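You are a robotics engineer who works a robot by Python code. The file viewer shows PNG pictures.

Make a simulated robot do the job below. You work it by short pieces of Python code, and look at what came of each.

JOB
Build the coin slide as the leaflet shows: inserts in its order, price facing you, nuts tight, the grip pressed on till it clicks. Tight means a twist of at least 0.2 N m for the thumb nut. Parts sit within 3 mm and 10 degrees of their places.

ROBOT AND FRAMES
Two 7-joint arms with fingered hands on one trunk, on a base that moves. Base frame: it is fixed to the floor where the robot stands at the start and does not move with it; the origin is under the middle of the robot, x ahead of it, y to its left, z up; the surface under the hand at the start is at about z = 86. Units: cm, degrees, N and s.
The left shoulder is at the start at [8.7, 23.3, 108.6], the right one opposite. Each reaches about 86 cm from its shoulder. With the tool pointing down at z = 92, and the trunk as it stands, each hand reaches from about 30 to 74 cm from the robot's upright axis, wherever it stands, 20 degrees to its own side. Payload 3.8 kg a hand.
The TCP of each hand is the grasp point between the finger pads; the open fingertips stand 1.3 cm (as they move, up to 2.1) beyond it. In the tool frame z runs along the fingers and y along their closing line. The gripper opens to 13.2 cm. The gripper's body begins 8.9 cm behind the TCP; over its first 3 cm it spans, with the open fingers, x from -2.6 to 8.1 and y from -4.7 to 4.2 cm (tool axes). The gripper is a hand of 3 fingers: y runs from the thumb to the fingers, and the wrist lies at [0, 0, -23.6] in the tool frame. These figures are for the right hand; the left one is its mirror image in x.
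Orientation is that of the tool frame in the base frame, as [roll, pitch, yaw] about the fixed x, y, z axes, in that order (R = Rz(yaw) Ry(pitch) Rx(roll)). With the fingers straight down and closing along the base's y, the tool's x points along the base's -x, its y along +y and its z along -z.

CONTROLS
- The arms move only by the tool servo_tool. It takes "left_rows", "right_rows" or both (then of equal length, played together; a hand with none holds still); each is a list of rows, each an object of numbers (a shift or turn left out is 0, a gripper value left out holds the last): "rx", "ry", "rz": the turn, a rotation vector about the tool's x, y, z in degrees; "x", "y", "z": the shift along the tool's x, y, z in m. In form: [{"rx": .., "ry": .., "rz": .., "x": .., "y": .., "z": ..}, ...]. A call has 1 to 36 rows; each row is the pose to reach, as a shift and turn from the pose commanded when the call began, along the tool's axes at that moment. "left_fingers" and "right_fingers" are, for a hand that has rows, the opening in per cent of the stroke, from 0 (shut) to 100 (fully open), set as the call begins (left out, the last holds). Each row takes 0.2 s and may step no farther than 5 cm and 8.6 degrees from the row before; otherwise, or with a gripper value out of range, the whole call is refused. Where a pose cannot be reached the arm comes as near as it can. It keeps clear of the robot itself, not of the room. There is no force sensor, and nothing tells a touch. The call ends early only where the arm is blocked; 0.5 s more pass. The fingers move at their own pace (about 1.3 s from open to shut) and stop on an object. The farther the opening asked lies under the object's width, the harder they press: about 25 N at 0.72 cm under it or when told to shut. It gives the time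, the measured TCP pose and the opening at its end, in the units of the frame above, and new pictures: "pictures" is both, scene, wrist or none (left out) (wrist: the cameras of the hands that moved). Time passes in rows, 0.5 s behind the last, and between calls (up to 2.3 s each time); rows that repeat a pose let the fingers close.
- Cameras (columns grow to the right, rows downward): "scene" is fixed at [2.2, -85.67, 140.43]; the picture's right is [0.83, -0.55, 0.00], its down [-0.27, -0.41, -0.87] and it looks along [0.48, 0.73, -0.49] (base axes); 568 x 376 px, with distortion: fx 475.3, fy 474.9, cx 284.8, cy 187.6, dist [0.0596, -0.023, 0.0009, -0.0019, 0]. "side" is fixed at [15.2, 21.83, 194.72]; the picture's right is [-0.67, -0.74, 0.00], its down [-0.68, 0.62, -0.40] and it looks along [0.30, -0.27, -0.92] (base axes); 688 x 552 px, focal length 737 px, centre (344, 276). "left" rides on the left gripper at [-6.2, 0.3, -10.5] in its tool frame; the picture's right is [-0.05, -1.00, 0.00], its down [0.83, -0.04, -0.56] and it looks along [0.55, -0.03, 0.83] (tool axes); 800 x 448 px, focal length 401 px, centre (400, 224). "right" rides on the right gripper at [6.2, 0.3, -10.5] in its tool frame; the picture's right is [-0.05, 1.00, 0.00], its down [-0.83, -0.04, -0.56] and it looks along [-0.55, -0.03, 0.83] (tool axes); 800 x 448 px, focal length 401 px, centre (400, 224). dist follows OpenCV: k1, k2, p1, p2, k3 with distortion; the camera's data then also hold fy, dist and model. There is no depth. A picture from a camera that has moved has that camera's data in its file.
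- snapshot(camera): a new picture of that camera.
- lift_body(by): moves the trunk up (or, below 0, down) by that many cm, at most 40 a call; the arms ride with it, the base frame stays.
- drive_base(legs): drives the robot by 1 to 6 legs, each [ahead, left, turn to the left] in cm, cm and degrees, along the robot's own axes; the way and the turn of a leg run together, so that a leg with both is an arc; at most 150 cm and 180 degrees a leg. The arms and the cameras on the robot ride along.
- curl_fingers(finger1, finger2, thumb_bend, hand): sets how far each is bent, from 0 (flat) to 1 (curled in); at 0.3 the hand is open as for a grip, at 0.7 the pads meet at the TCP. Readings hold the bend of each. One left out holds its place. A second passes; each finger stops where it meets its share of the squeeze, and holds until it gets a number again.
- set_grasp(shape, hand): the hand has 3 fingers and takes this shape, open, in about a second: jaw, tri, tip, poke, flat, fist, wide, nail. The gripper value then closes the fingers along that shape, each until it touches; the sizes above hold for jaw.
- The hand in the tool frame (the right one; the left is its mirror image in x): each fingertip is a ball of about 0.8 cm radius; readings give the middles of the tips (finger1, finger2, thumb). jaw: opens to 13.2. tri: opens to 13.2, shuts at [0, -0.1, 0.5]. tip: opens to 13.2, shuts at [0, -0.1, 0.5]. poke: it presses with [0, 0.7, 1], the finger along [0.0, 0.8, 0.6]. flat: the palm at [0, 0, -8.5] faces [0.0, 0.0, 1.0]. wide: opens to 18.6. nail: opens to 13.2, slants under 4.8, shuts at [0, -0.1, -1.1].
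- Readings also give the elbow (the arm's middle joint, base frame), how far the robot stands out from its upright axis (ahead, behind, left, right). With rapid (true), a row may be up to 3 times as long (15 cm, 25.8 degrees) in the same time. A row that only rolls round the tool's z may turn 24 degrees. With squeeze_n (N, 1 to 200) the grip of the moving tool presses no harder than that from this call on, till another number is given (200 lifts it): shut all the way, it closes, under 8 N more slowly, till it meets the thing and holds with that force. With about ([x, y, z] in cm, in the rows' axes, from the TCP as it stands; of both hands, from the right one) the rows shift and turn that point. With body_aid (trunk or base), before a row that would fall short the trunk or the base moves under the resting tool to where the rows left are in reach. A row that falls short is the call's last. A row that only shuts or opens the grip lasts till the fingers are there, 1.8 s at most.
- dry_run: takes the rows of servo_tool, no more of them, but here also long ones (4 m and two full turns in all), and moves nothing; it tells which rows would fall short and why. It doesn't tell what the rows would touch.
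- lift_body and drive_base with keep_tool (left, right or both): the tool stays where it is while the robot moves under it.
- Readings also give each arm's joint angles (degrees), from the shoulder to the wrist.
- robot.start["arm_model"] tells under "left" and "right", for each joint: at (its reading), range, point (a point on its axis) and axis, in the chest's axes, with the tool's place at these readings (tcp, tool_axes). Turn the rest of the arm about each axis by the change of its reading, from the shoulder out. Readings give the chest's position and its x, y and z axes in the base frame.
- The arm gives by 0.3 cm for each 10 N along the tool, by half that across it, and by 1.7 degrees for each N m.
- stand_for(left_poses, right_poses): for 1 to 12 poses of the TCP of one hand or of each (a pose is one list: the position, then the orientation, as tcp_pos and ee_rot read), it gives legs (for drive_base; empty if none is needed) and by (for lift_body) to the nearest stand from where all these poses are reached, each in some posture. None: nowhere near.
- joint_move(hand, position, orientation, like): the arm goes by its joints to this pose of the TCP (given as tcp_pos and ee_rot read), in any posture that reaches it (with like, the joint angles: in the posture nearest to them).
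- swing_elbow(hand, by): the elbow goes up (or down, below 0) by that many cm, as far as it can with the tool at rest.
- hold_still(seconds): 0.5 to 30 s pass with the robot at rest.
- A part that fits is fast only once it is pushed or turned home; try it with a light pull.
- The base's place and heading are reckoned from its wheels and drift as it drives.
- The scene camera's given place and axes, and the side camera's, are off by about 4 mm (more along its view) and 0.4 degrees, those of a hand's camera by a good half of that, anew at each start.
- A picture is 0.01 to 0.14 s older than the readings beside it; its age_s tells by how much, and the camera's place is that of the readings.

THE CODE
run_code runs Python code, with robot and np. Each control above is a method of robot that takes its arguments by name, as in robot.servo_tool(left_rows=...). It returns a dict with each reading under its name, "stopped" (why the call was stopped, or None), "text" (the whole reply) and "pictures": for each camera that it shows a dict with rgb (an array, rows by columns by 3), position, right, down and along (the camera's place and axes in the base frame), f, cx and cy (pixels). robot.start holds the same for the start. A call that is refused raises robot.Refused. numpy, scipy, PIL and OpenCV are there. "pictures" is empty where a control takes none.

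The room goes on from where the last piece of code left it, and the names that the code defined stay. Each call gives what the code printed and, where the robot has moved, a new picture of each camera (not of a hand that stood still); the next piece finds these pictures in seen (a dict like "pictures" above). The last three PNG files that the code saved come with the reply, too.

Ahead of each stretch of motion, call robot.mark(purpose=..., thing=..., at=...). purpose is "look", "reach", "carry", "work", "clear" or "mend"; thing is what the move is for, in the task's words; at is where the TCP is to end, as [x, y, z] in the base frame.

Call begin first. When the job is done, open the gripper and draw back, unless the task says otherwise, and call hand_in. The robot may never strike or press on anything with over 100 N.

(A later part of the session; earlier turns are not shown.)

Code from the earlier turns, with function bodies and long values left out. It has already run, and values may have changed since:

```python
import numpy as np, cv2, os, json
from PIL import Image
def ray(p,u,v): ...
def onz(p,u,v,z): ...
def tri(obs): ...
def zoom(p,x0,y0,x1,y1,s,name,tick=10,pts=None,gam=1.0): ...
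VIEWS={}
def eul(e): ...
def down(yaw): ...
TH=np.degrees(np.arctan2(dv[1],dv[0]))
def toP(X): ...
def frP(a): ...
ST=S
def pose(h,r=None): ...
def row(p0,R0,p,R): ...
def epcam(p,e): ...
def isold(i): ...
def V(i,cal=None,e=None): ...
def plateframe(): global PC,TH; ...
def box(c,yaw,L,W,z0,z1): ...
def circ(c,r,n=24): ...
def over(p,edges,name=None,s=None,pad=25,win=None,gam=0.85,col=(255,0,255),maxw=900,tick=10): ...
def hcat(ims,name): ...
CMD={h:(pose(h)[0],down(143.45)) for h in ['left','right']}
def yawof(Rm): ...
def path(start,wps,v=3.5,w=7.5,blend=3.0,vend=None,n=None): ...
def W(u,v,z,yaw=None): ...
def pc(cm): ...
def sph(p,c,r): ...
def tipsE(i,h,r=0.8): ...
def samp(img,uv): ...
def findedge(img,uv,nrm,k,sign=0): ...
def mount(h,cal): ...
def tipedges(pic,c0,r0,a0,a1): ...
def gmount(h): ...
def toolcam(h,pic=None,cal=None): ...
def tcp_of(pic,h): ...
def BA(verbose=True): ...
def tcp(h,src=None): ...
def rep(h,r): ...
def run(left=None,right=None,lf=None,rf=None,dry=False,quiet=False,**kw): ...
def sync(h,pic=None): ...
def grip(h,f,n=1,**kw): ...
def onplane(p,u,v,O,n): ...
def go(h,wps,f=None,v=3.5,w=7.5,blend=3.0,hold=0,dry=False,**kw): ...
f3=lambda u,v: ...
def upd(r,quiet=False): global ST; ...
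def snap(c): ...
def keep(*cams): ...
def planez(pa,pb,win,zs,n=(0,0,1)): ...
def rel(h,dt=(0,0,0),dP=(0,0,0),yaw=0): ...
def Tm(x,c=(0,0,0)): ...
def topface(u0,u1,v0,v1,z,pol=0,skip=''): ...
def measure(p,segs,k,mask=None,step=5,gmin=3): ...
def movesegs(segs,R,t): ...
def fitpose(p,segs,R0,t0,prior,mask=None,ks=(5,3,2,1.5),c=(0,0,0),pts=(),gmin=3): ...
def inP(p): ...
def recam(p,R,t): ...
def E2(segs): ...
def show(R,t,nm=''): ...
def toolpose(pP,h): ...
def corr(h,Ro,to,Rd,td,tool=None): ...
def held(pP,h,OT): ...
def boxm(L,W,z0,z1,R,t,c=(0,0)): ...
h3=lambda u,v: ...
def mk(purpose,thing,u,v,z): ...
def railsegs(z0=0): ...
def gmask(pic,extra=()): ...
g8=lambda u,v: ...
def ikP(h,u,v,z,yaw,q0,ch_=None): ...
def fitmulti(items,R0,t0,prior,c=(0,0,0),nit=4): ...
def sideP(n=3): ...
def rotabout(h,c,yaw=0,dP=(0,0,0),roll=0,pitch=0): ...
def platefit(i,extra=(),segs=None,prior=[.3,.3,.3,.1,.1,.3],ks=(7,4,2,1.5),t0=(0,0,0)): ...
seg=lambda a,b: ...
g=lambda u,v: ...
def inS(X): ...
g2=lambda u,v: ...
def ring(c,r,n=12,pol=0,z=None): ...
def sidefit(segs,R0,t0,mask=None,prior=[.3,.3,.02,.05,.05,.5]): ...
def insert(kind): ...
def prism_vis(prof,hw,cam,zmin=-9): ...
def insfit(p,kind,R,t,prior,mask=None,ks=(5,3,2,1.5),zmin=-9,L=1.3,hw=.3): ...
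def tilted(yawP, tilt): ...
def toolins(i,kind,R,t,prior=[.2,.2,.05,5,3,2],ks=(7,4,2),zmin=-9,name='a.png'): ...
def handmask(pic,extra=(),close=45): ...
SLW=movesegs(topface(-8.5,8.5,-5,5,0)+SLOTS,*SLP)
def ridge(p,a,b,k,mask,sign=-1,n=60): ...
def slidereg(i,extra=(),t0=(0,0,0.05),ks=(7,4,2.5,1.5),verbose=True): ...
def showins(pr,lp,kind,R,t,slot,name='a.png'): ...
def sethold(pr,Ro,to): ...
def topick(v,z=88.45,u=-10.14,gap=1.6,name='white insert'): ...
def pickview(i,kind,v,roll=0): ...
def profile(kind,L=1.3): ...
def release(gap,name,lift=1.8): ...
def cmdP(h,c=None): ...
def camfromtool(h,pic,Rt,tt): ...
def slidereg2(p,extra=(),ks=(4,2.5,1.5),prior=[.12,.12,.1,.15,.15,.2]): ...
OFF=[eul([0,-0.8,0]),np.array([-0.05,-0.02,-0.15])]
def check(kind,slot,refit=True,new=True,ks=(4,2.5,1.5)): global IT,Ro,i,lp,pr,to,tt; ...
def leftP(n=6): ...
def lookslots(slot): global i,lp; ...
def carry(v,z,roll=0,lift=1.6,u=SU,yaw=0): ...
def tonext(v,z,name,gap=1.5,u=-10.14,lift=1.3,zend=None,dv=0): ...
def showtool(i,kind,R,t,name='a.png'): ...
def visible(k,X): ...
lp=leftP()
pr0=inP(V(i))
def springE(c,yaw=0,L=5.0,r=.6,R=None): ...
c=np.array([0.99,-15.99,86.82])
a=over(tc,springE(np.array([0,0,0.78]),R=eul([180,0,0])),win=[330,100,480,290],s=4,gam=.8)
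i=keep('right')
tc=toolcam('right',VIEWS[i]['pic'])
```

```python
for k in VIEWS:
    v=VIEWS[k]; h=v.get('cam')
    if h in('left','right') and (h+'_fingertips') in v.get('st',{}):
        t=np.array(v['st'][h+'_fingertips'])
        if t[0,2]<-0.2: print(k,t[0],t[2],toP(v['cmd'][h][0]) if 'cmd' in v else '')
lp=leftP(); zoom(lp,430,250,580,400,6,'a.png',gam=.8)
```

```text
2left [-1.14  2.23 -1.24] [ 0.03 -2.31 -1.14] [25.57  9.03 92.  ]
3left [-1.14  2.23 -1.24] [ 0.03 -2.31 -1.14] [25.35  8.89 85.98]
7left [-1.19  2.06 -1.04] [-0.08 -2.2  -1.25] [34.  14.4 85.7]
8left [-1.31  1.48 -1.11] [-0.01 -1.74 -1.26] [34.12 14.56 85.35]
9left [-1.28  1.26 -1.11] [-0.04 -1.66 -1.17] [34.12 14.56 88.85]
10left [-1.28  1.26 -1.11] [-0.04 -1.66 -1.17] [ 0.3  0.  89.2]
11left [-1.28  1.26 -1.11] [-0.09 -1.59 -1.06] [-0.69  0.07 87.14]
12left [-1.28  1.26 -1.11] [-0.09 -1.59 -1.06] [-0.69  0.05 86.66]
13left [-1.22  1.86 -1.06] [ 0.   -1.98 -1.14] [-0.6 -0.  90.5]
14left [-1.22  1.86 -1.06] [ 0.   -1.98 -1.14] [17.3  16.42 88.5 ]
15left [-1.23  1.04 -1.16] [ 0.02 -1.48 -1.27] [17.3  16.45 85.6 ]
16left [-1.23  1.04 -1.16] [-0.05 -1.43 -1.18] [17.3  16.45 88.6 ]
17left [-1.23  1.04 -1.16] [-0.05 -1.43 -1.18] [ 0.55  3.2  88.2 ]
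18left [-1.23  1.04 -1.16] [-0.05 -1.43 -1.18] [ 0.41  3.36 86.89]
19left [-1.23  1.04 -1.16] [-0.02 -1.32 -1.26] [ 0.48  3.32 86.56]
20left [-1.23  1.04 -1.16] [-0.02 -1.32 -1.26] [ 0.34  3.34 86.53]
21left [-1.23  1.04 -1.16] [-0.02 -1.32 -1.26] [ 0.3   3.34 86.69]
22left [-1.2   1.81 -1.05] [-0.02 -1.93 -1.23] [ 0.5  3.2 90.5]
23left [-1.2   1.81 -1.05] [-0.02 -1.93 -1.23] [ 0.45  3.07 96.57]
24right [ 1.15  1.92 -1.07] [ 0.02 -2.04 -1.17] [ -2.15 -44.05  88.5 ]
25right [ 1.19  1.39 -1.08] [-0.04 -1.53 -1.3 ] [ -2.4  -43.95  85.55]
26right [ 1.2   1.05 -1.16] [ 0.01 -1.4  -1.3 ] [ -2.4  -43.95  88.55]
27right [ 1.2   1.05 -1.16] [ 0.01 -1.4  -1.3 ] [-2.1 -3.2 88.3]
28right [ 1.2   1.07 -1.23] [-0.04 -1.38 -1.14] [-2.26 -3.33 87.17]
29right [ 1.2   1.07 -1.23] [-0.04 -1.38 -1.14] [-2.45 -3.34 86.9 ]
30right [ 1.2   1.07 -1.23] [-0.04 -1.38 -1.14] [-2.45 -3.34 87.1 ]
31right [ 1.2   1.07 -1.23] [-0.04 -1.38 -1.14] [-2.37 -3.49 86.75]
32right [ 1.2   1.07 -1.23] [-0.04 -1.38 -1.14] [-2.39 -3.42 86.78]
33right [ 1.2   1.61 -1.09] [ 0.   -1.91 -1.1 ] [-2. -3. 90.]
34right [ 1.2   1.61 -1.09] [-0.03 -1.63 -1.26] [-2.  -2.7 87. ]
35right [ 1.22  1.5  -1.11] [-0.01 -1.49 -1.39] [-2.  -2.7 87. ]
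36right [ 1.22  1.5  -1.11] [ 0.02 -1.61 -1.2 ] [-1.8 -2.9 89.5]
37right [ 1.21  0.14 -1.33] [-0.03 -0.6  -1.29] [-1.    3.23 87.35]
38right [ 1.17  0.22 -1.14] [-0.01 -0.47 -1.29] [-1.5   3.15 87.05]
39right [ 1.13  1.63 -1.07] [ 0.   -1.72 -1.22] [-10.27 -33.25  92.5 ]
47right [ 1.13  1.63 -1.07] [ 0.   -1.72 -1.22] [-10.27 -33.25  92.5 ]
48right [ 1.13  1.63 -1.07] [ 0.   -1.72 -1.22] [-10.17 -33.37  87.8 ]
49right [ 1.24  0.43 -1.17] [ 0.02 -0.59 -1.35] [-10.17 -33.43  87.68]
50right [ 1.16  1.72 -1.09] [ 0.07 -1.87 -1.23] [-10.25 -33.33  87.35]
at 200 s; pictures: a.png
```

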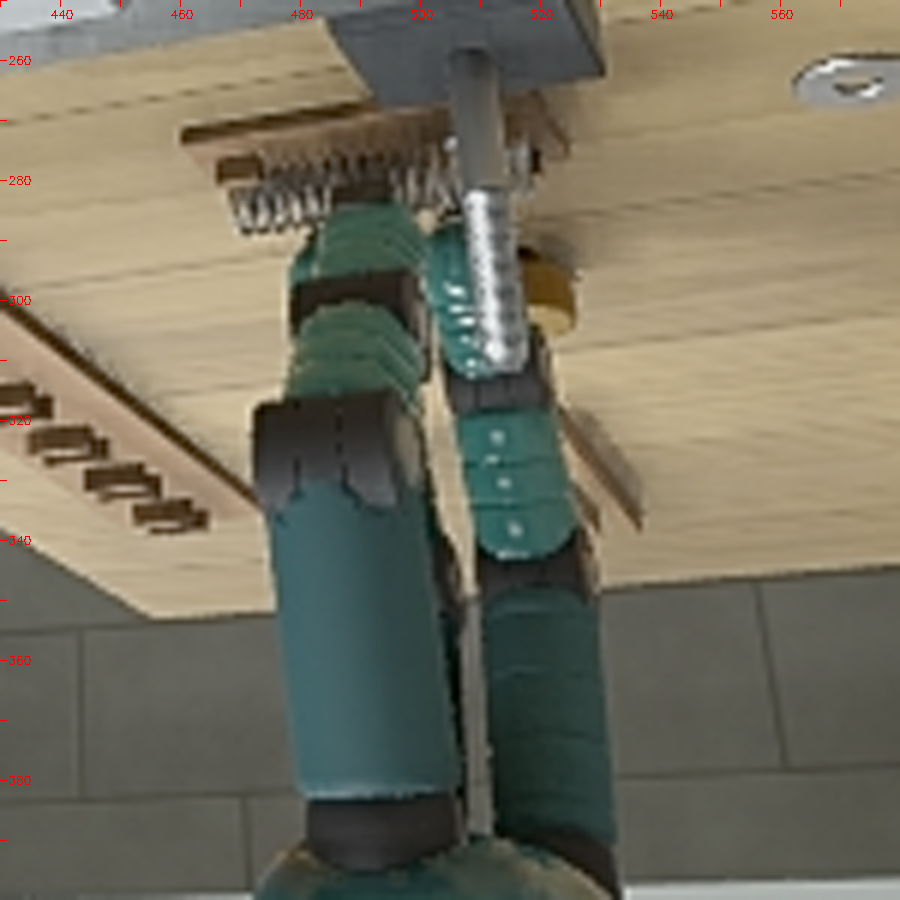

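```python
p=toolcam('right',VIEWS['33right']['pic']); zoom(p,0,100,800,448,1.7,'a.png',gam=.6,tick=20)
p2=toolcam('right',VIEWS['98right']['pic']); zoom(p2,0,100,800,448,1.7,'b.png',gam=.6,tick=20)
```

```text
at 200 s; pictures: a.png, b.png
```

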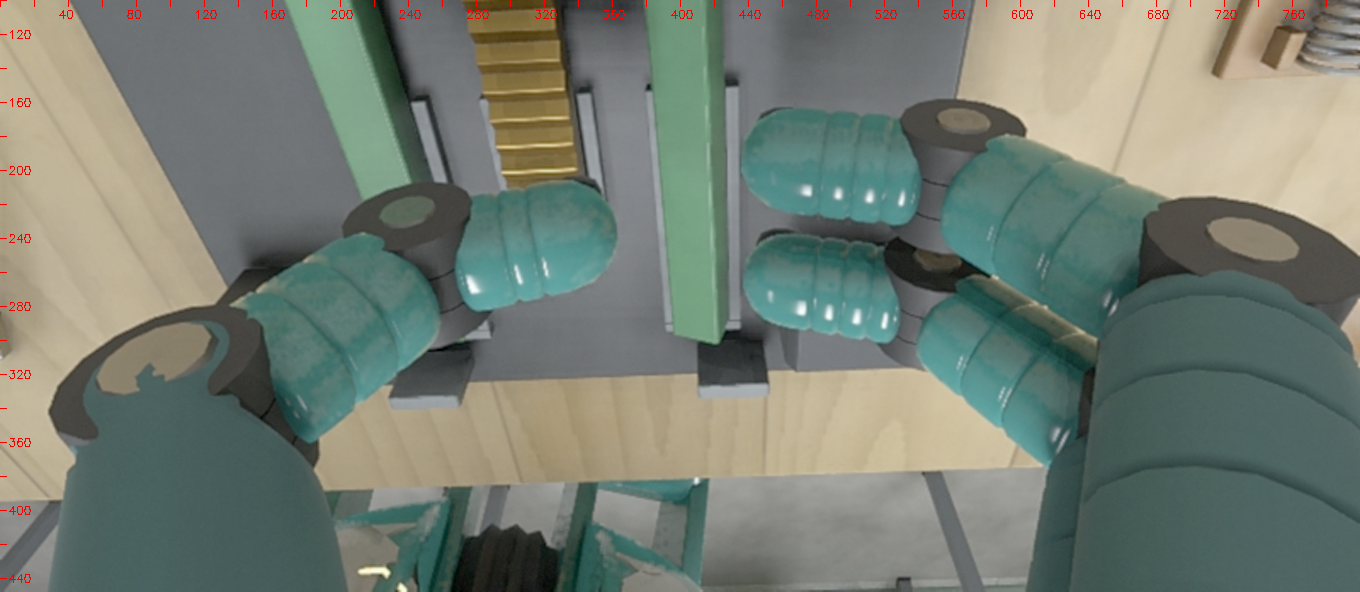

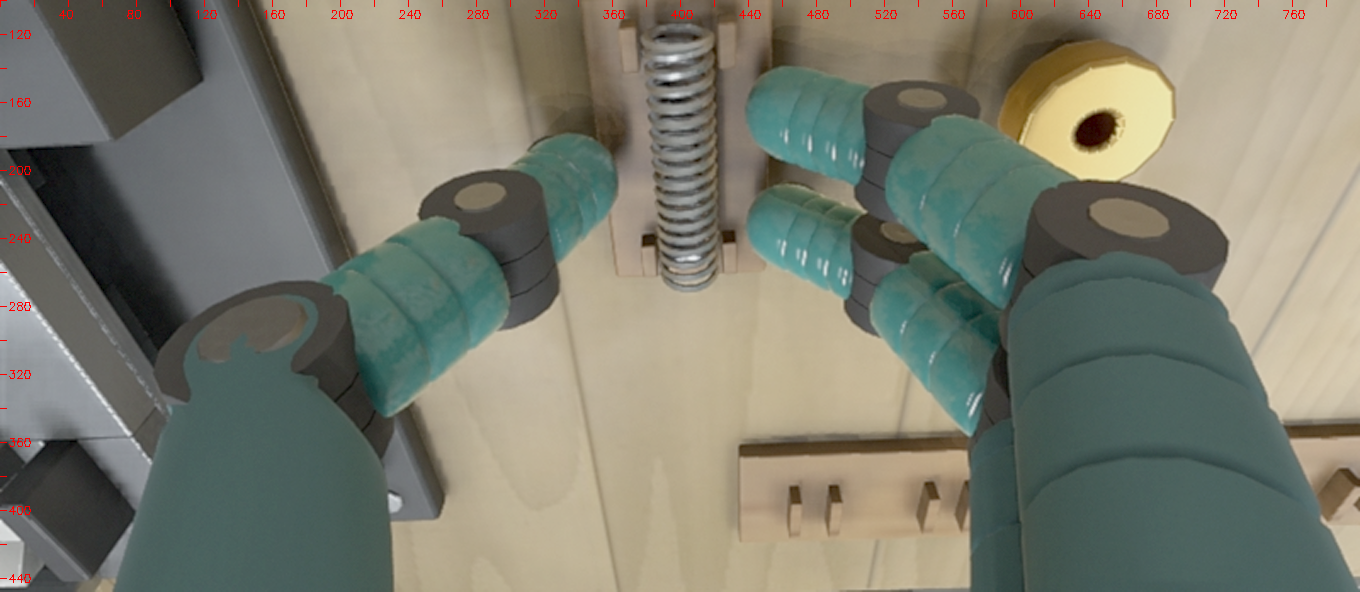

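```python
def onx(p,u,v,x):
    o,d=ray(p,u,v); return o+d*(x-o[0])/d[0]
Z=lambda X,Y:(X/1.7,100+Y/1.7)
for nm,pts in [('nail',[('f DIP',963,121,2.0),('f DIP out',1026,128,2.0),('f PIP',1252,239,2.1),('f PIP out',1362,262,2.1),('t DIP',406,211,.9),('t DIP out',343,225,.9),('t PIP',152,357,1.05),('t PIP out',49,408,1.05)]),
               ('jaw',[('f DIP',921,98,2.0),('f DIP out',980,105,2.0),('f PIP',1129,217,2.1),('f PIP out',1229,240,2.1),('t DIP',480,196,.9),('t DIP out',419,210,.9),('t PIP',252,331,1.05),('t PIP out',155,372,1.05)])]:
    for a,X,Y,x in pts: print(nm,a,onx(p,*Z(X,Y),x))
```

```text
nail f DIP [ 2.    3.89 -1.66]
nail f DIP out [ 2.    4.62 -1.94]
nail f PIP [ 2.1   5.66 -4.61]
nail f PIP out [ 2.1   6.37 -5.02]
nail t DIP [ 0.9  -4.05 -1.6 ]
nail t DIP out [ 0.9  -4.88 -1.91]
nail t PIP [ 1.05 -5.86 -4.6 ]
nail t PIP out [ 1.05 -6.5  -5.28]
jaw f DIP [ 2.    3.56 -0.89]
jaw f DIP out [ 2.    4.29 -1.2 ]
jaw f PIP [ 2.1   4.72 -4.16]
jaw f PIP out [ 2.1   5.44 -4.61]
jaw t DIP [ 0.9  -3.03 -1.28]
jaw t DIP out [ 0.9  -3.86 -1.59]
jaw t PIP [ 1.05 -4.92 -4.24]
jaw t PIP out [ 1.05 -5.67 -4.83]
at 200 s; pictures: none, as the robot has not moved
```

```python
mk('mend','spring',0.9,-16.0,86.0)
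run(right=path(CMD['right'],[rel('right',dP=(0,0,1.6))],v=1.0),rf=pc(2.2),pictures='none')
upd(robot.set_grasp(shape='nail',hand='right'))
p=toP(CMD['right'][0])
x=[CMD['right']]*3+path(CMD['right'],[W(p[0],p[1]-0.03,87.6,0)],v=0.8)
run(right=x,rf=pc(2.1),squeeze_n=8)
i=keep('right'); tc=toolcam('right',VIEWS[i]['pic'])
over(tc,springE(np.array([0,0,0.62]),R=eul([180,0,0])),'a.png',win=[320,100,490,310],s=4.5,gam=.8)
```

```text
right t=200.9 gap=2.15 q=[97.2, 57.0, -72.6, 109.6, -89.6, 87.1, -34.4] tips=[[1.22, 1.91, 0.62], [-1.21, 1.89, 0.52], [0.0, -2.01, 0.38]] chz=113.82
right t=205.9 P=[  1.04 -15.98  87.56] yawP=359.94 act-cmd(P)=[ 0.2   0.05 -0.04] rot=[-0.17  0.05  0.06] gap=2.03 q=[94.7, 56.0, -73.9, 109.2, -92.5, 85.0, -34.3] tips=[[1.23, 1.86, -1.1], [-1.2, 1.85, -1.1], [0.02, -1.88, -1.07]] chz=113.82
kept ['101right']
a.png win [320, 100, 490, 310] s 4.5
at 206 s; pictures: scene, right, side, a.png
```

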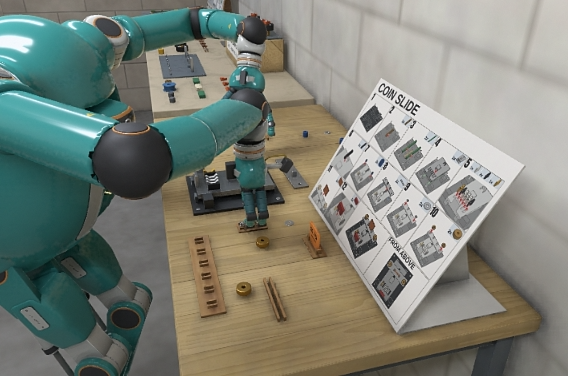

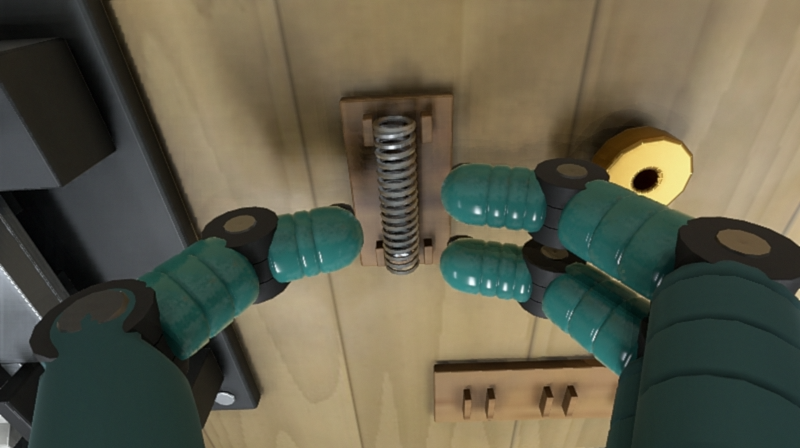

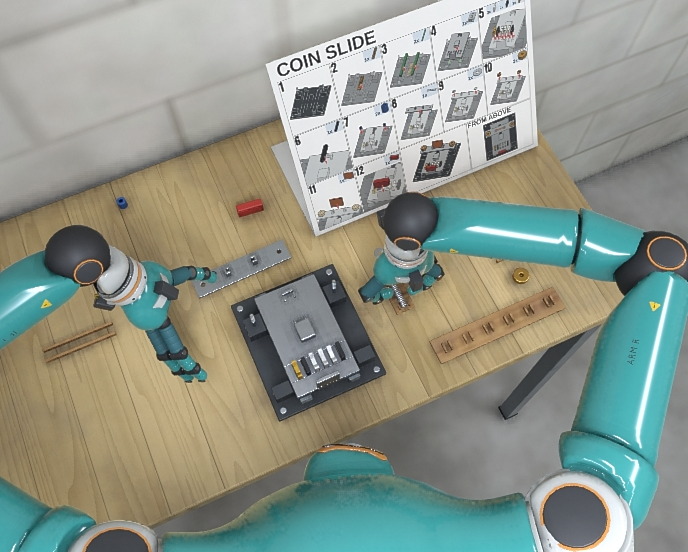

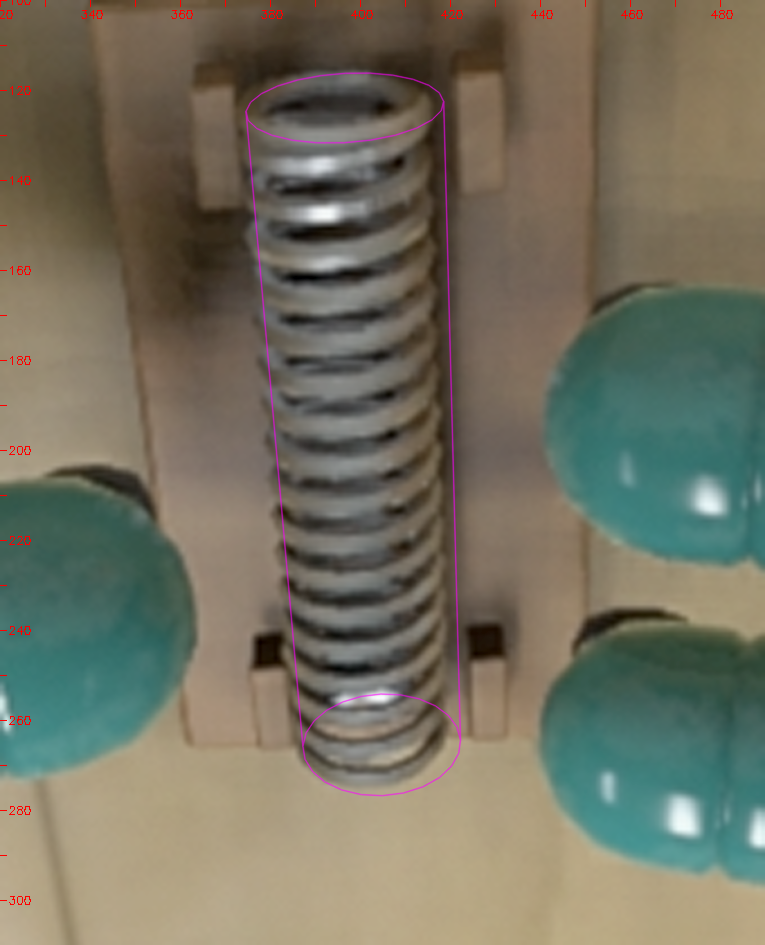

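```python
mk('reach','spring',0.85,-16.0,86.05)
run(right=path(CMD['right'],[rel('right',dP=(0,0.03,-1.56))],v=0.5),rf=pc(1.75),pictures='none')
i=keep('right'); tc=toolcam('right',VIEWS[i]['pic'])
a=over(tc,springE(np.array([0,0,-0.9]),R=eul([180,0,0])),win=[320,120,490,330],s=4,gam=.8)
Image.fromarray(a).save('a.png')
```

```text
right t=207.3 gap=1.78 q=[93.4, 55.2, -74.7, 108.6, -94.1, 83.9, -34.3] tips=[[1.22, 1.72, -1.13], [-1.24, 1.62, -1.09], [0.0, -1.79, -1.15]] chz=113.82
kept ['102right']
at 207 s; pictures: scene, right, side, a.png
```

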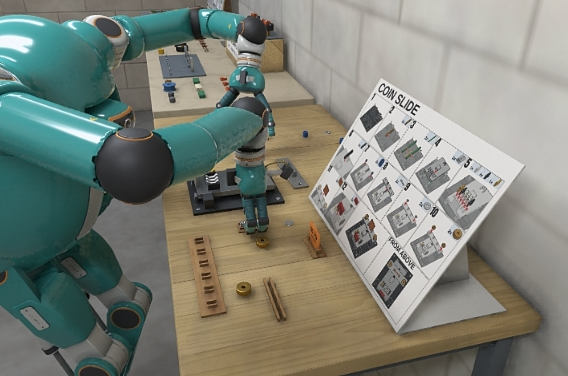

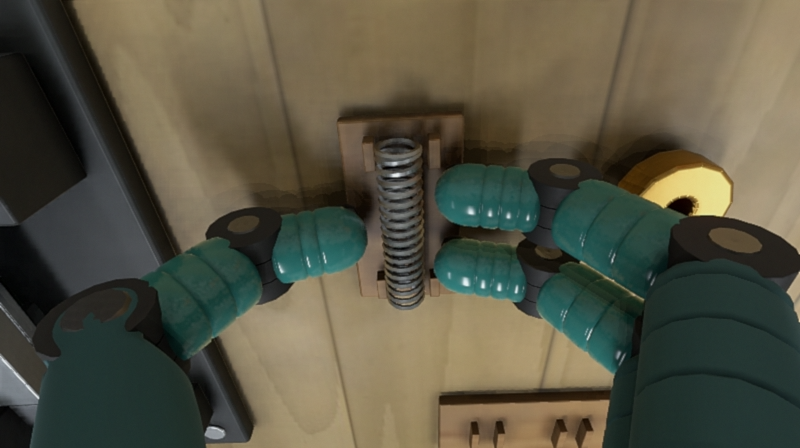

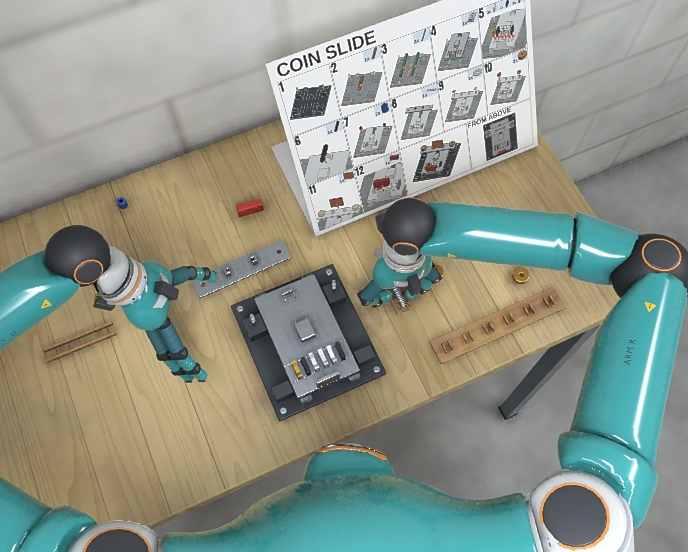

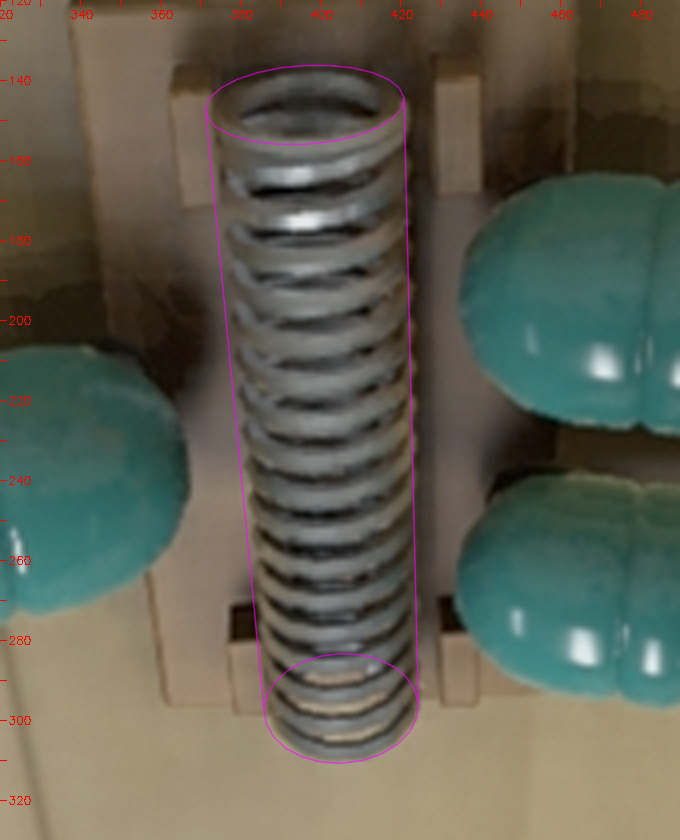

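```python
grip('right',0,n=1,squeeze_n=6,pictures='none')
i=keep('right'); tc=toolcam('right',VIEWS[i]['pic'])
a=over(tc,springE(np.array([0,0,-0.9]),R=eul([180,0,0])),win=[320,120,490,330],s=4,gam=.8)
t=np.array(ST['right_fingertips'])
if max(t[0,1],t[1,1])<1.42:
    mk('carry','spring',4.28,0,89.1)
    run(right=[rel('right',dP=(0,0,0.4)),rel('right',dP=(0,0,1.1))])
    i=keep('right'); tc=toolcam('right',VIEWS[i]['pic'])
    hcat([a,over(tc,springE(np.array([0,0,-0.9]),R=eul([180,0,0])),win=[320,120,490,330],s=4,gam=.8)],'a.png')
else: Image.fromarray(a).save('a.png')
```

```text
right t=208.0 gap=0.94 q=[93.4, 55.3, -74.7, 108.7, -94.2, 83.9, -34.4] tips=[[1.22, 1.34, -1.11], [-1.26, 1.29, -0.97], [-0.02, -1.42, -1.24]] chz=113.82
kept ['103right']
right t=208.9 P=[  0.85 -16.05  87.21] yawP=359.89 act-cmd(P)=[ 0.01 -0.05  0.07] rot=[-0.1   0.12  0.11] gap=0.84 q=[94.2, 55.8, -74.0, 109.2, -93.1, 84.8, -34.2] tips=[[1.17, 1.26, -1.07], [-1.23, 1.19, -1.11], [-0.02, -1.42, -1.24]] chz=113.81
kept ['104right']
at 209 s; pictures: scene, right, side, a.png
```

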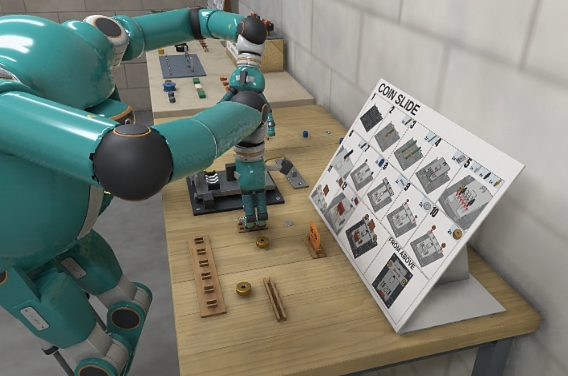

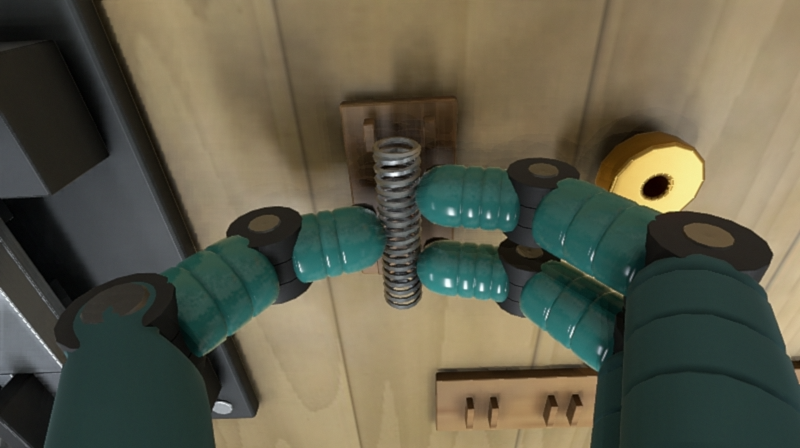

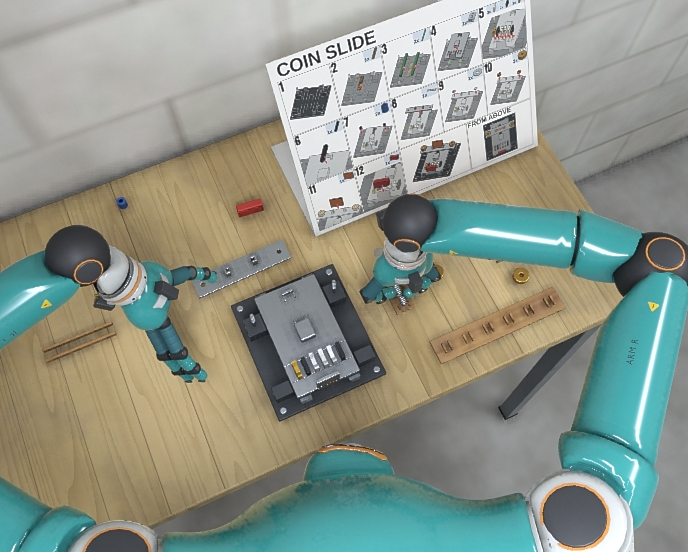

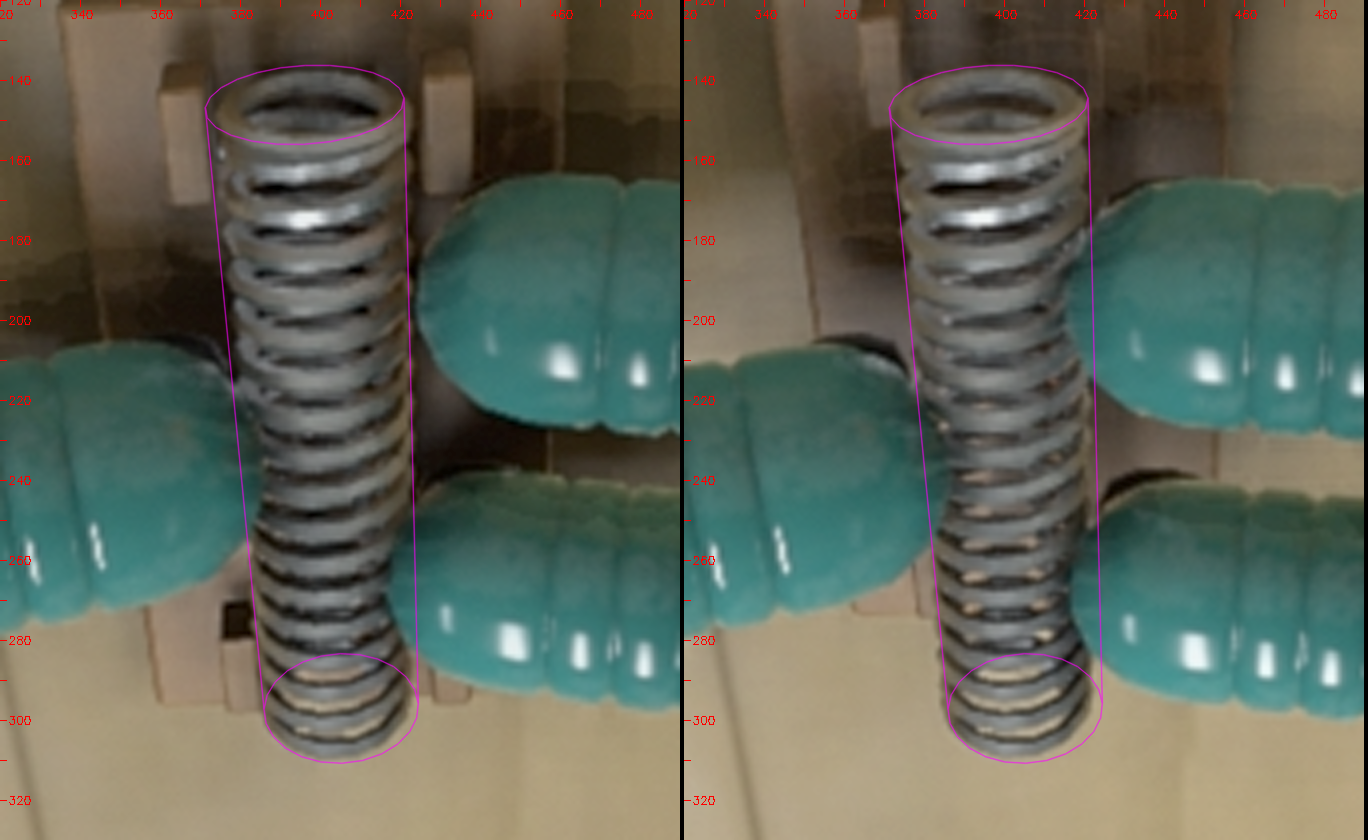

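```python
p=toP(CMD['right'][0]); Rm=eul([0,0,TH])@eul([5,0,0])@down(0)
x=path(CMD['right'],[(frP([p[0],p[1],91]),None),(frP([2.5,-13.5,94.3]),None),(frP([4.2,-0.05,94.3]),Rm),(frP([4.25,0.0,90.4]),None)],v=3.0,blend=2)
run(right=x)
i=keep('right'); Rc,tc=cmdP('right'); pr=camfromtool('right',VIEWS[i]['pic'],OFF[0]@Rc,tc+OFF[1]); lp=leftP()
Rt,tt=toolpose(pr,'right'); c=Rt@[0,-0.03,-0.88]+tt; print(c)
SEAT=box(-1.2,1.6,-1.2,1.2,88.84,90.29) if False else []
over(pr,springE(c,R=Rt)+E2(SLW),'a.png',win=[250,60,560,400],s=2.8,gam=.8)
over(lp,springE(c,R=Rt),'b.png',win=[400,180,560,300],s=7,gam=.7)
```

```text
right t=211.6 P=[ 4.31  0.13 90.29] yawP=359.98 act-cmd(P)=[ 0.06  0.13 -0.11] rot=[-0.07 -0.17  0.04] gap=0.83 q=[102.4, 33.3, -73.2, 96.1, -89.3, 85.0, -24.1] tips=[[1.17, 1.26, -1.07], [-1.23, 1.19, -1.11], [-0.02, -1.42, -1.24]] chz=114.09
kept ['105right']
[ 4.19 -0.07 91.13]
a.png win [250, 60, 560, 400] s 2.8
b.png win [400, 180, 560, 300] s 7
at 212 s; pictures: scene, right, side, a.png, b.png
```

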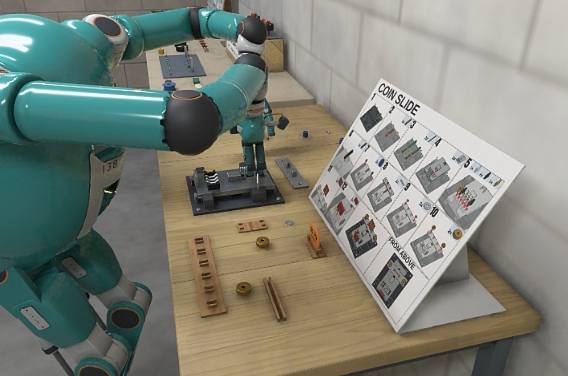

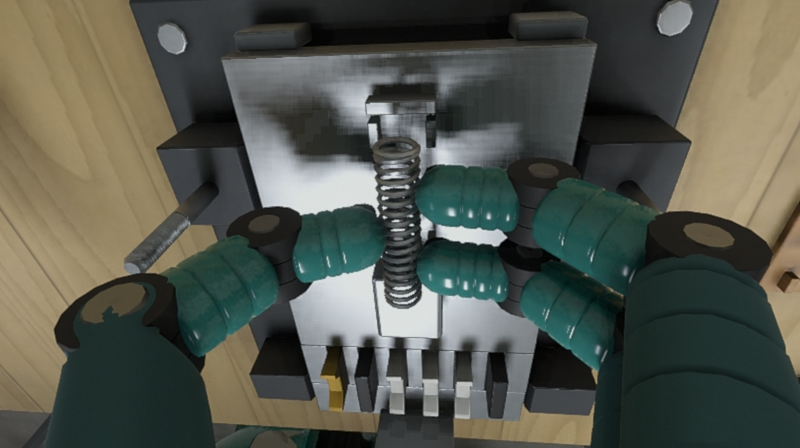

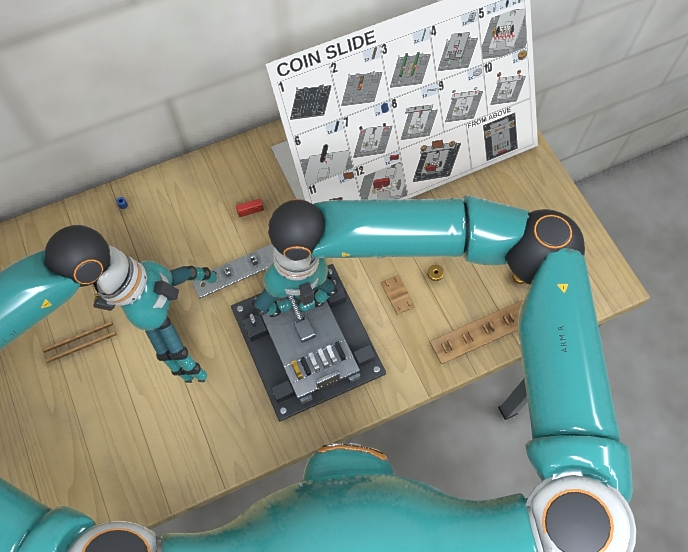

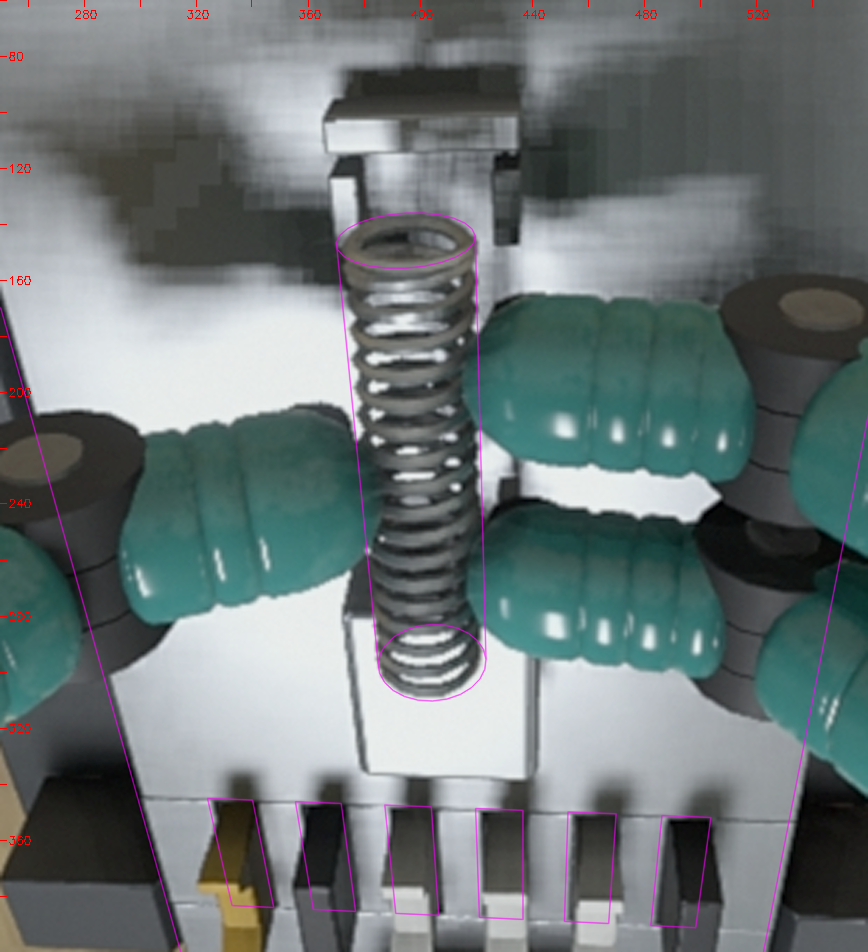

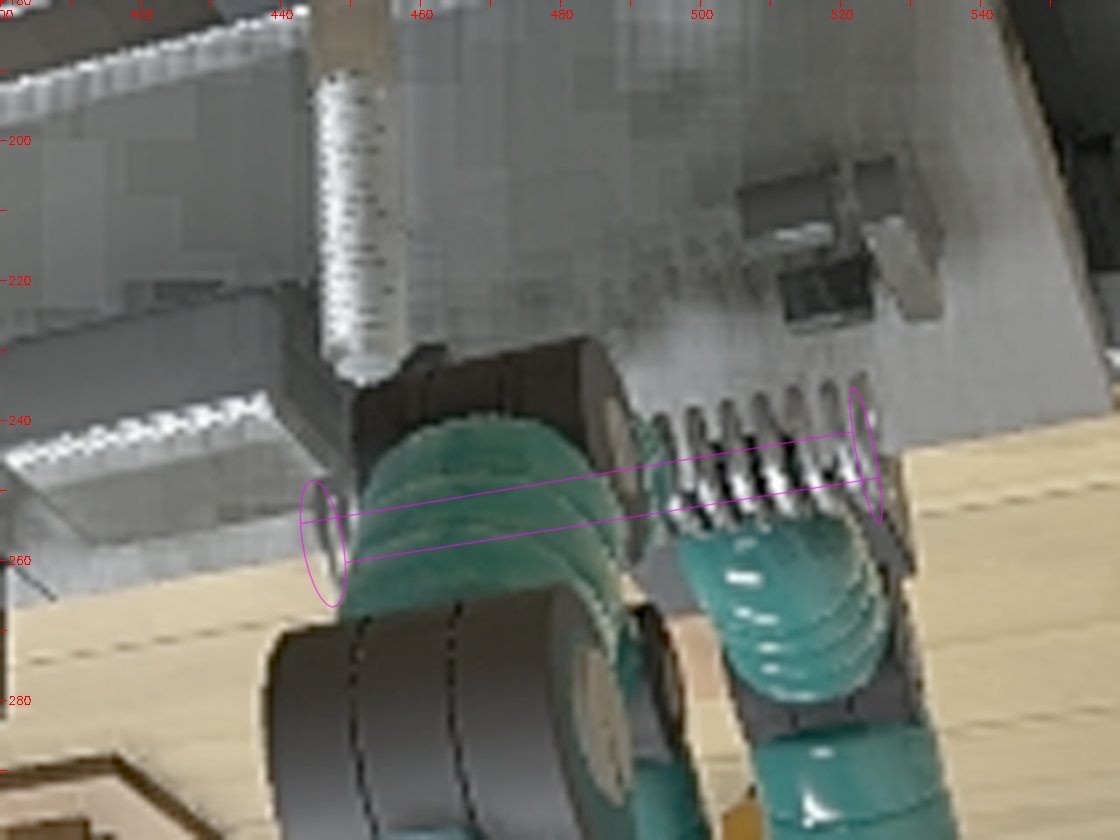

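```python
SPM=[[(365,130),(430,130),(430,312),(375,312)],[(470,150),(720,200),(800,448),(470,448)],[(40,275),(230,200),(370,200),(370,300),(200,448),(40,448)]]
pr=slidereg2(pr,SPM,ks=(6,4,2.5,1.5),prior=[.15,.15,.15,.2,.4,.2])
print(tri([(pr,366.8,114.6),(lp,524,211.4)]),tri([(pr,373.6,279.3),(lp,438.3,236.4)]))
print(onz(pr,366.8,114.6,89.55),onz(pr,435.7,114.3,89.55),onz(pr,373.6,279.3,90.29),onz(pr,381.4,335.7,90.29),onz(pr,441,338.6,90.29))
Rt,tt=toolpose(pr,'right'); c=Rt@[0,-0.03,-0.88]+tt; show(Rt,tt,'tool'); print(c)
over(lp,springE(c,R=Rt),'b.png',win=[400,180,560,300],s=7,gam=.7)
over(pr,E2(SLW),'a.png',win=[200,20,620,420],s=2.4,gam=.8)
```

```text
reg [-0.04 -0.09  0.   -0.26 -0.36 -0.  ] n 158 med 0.27
(array([ 7.05,  0.94, 89.46]), [array([-0.3, -2.7]), array([-1.1,  0.6])]) (array([ 1.61,  1.13, 90.1 ]), [array([-0., -1.]), array([-0.3,  0.4])])
[ 7.    0.92 89.55] [ 6.97 -0.94 89.55] [ 1.73  1.09 90.29] [-1.01  1.04 90.29] [-1.04 -1.14 90.29]
tool t [ 4.24  0.06 90.19] rpy [-174.74   -0.44   -0.  ]
[ 4.24  0.01 91.07]
b.png win [400, 180, 560, 300] s 7
a.png win [200, 20, 620, 420] s 2.4
at 212 s; pictures: b.png, a.png
```

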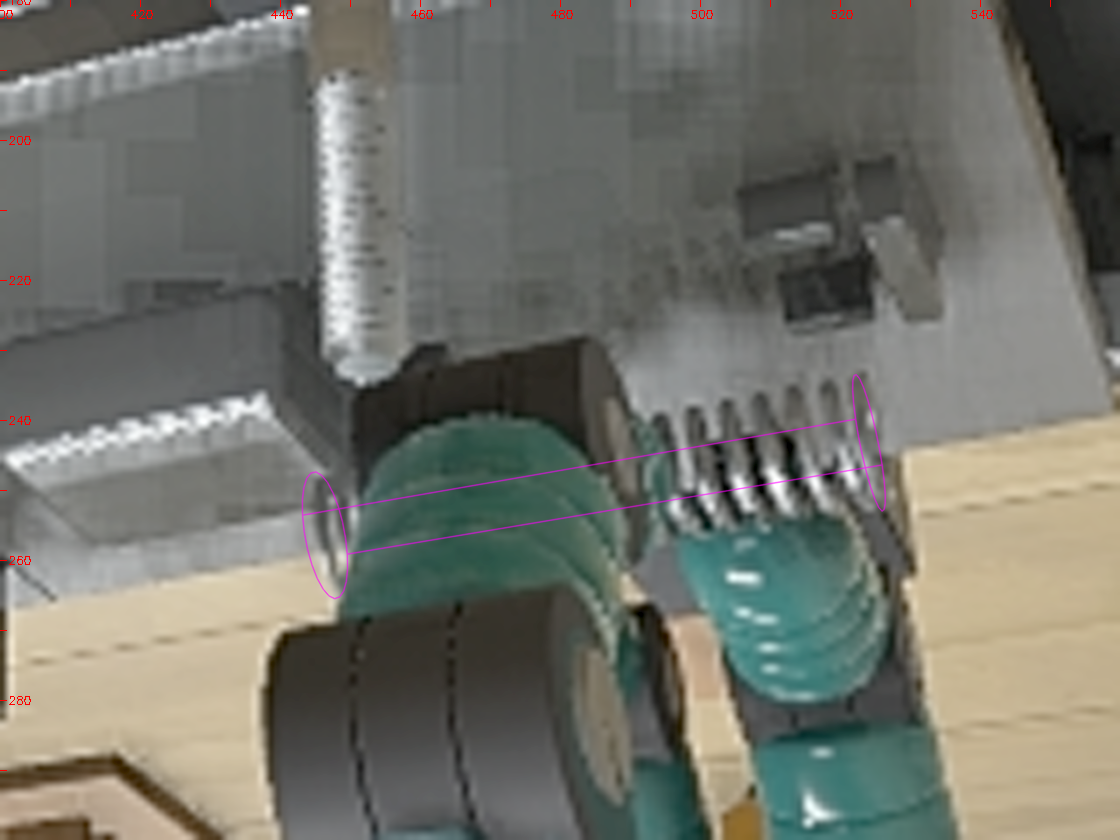

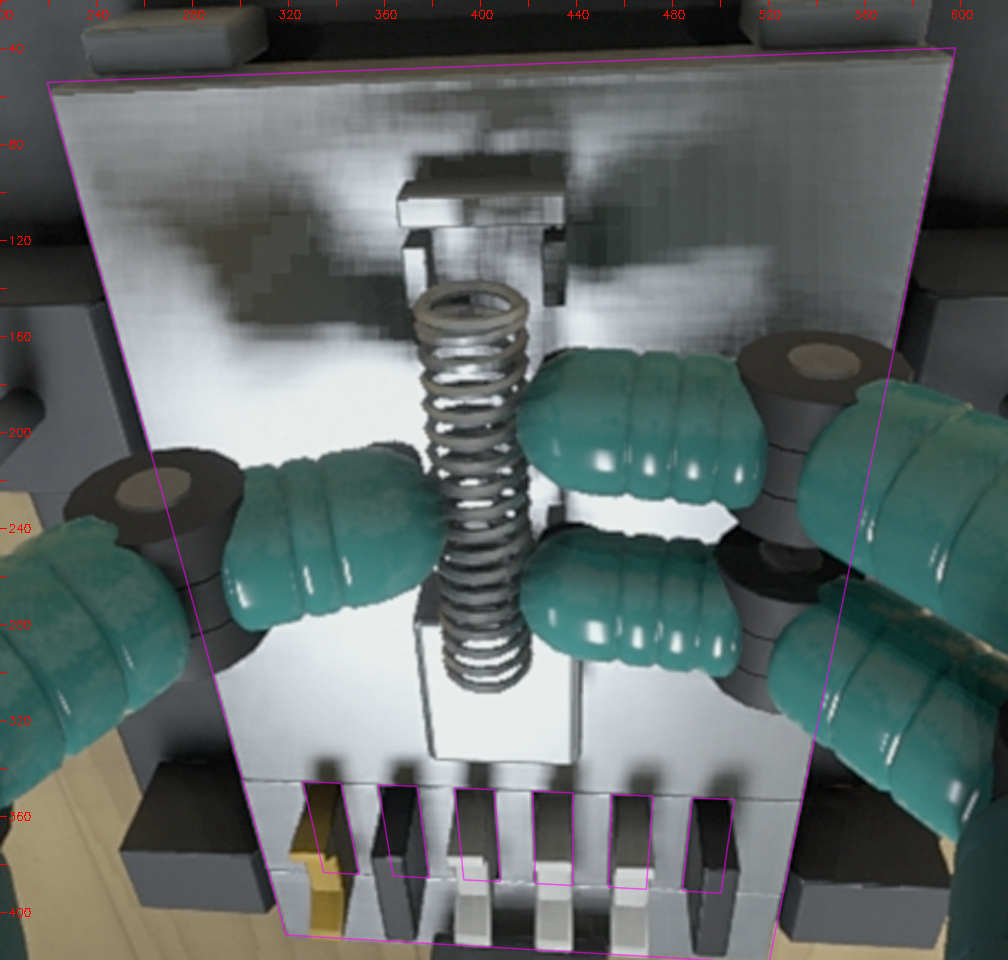

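```python
run(right=path(CMD['right'],[rel('right',dP=(0.02,0,-1.15))],v=0.45))
def springcheck():
    global i,pr,lp
    i=keep('right'); Rc,tc=cmdP('right'); pr=camfromtool('right',VIEWS[i]['pic'],eul([0.2,-.45,0])@Rc,tc+[0,0.05,-0.2]); lp=leftP()
    pr=slidereg2(pr,SPM,ks=(6,4,2.5,1.5),prior=[.15,.15,.15,.2,.4,.2]); Rt,tt=toolpose(pr,'right'); c=Rt@[0,-0.03,-0.88]+tt; print('spring',c,'tool-cmd',tt-tc)
    zoom(pr,300,80,520,340,3.8,'a.png',gam=.8); over(lp,springE(c,R=Rt),'b.png',win=[400,180,560,300],s=7,gam=.7)
springcheck()
```

```text
right t=212.8 P=[ 4.39  0.   89.25] yawP=359.93 act-cmd(P)=[0.12 0.   0.  ] rot=[-0.06 -0.08  0.08] gap=0.85 q=[101.5, 33.0, -73.9, 95.9, -90.4, 84.1, -24.1] tips=[[1.17, 1.26, -1.07], [-1.22, 1.17, -1.25], [-0.02, -1.42, -1.24]] chz=114.1
kept ['106right']
reg [-0.02  0.02 -0.03  0.11  0.02  0.04] n 159 med 0.30
spring [ 4.29 -0.02 89.96] tool-cmd [ 0.02  0.03 -0.17]
b.png win [400, 180, 560, 300] s 7
at 213 s; pictures: scene, right, side, a.png, b.png
```

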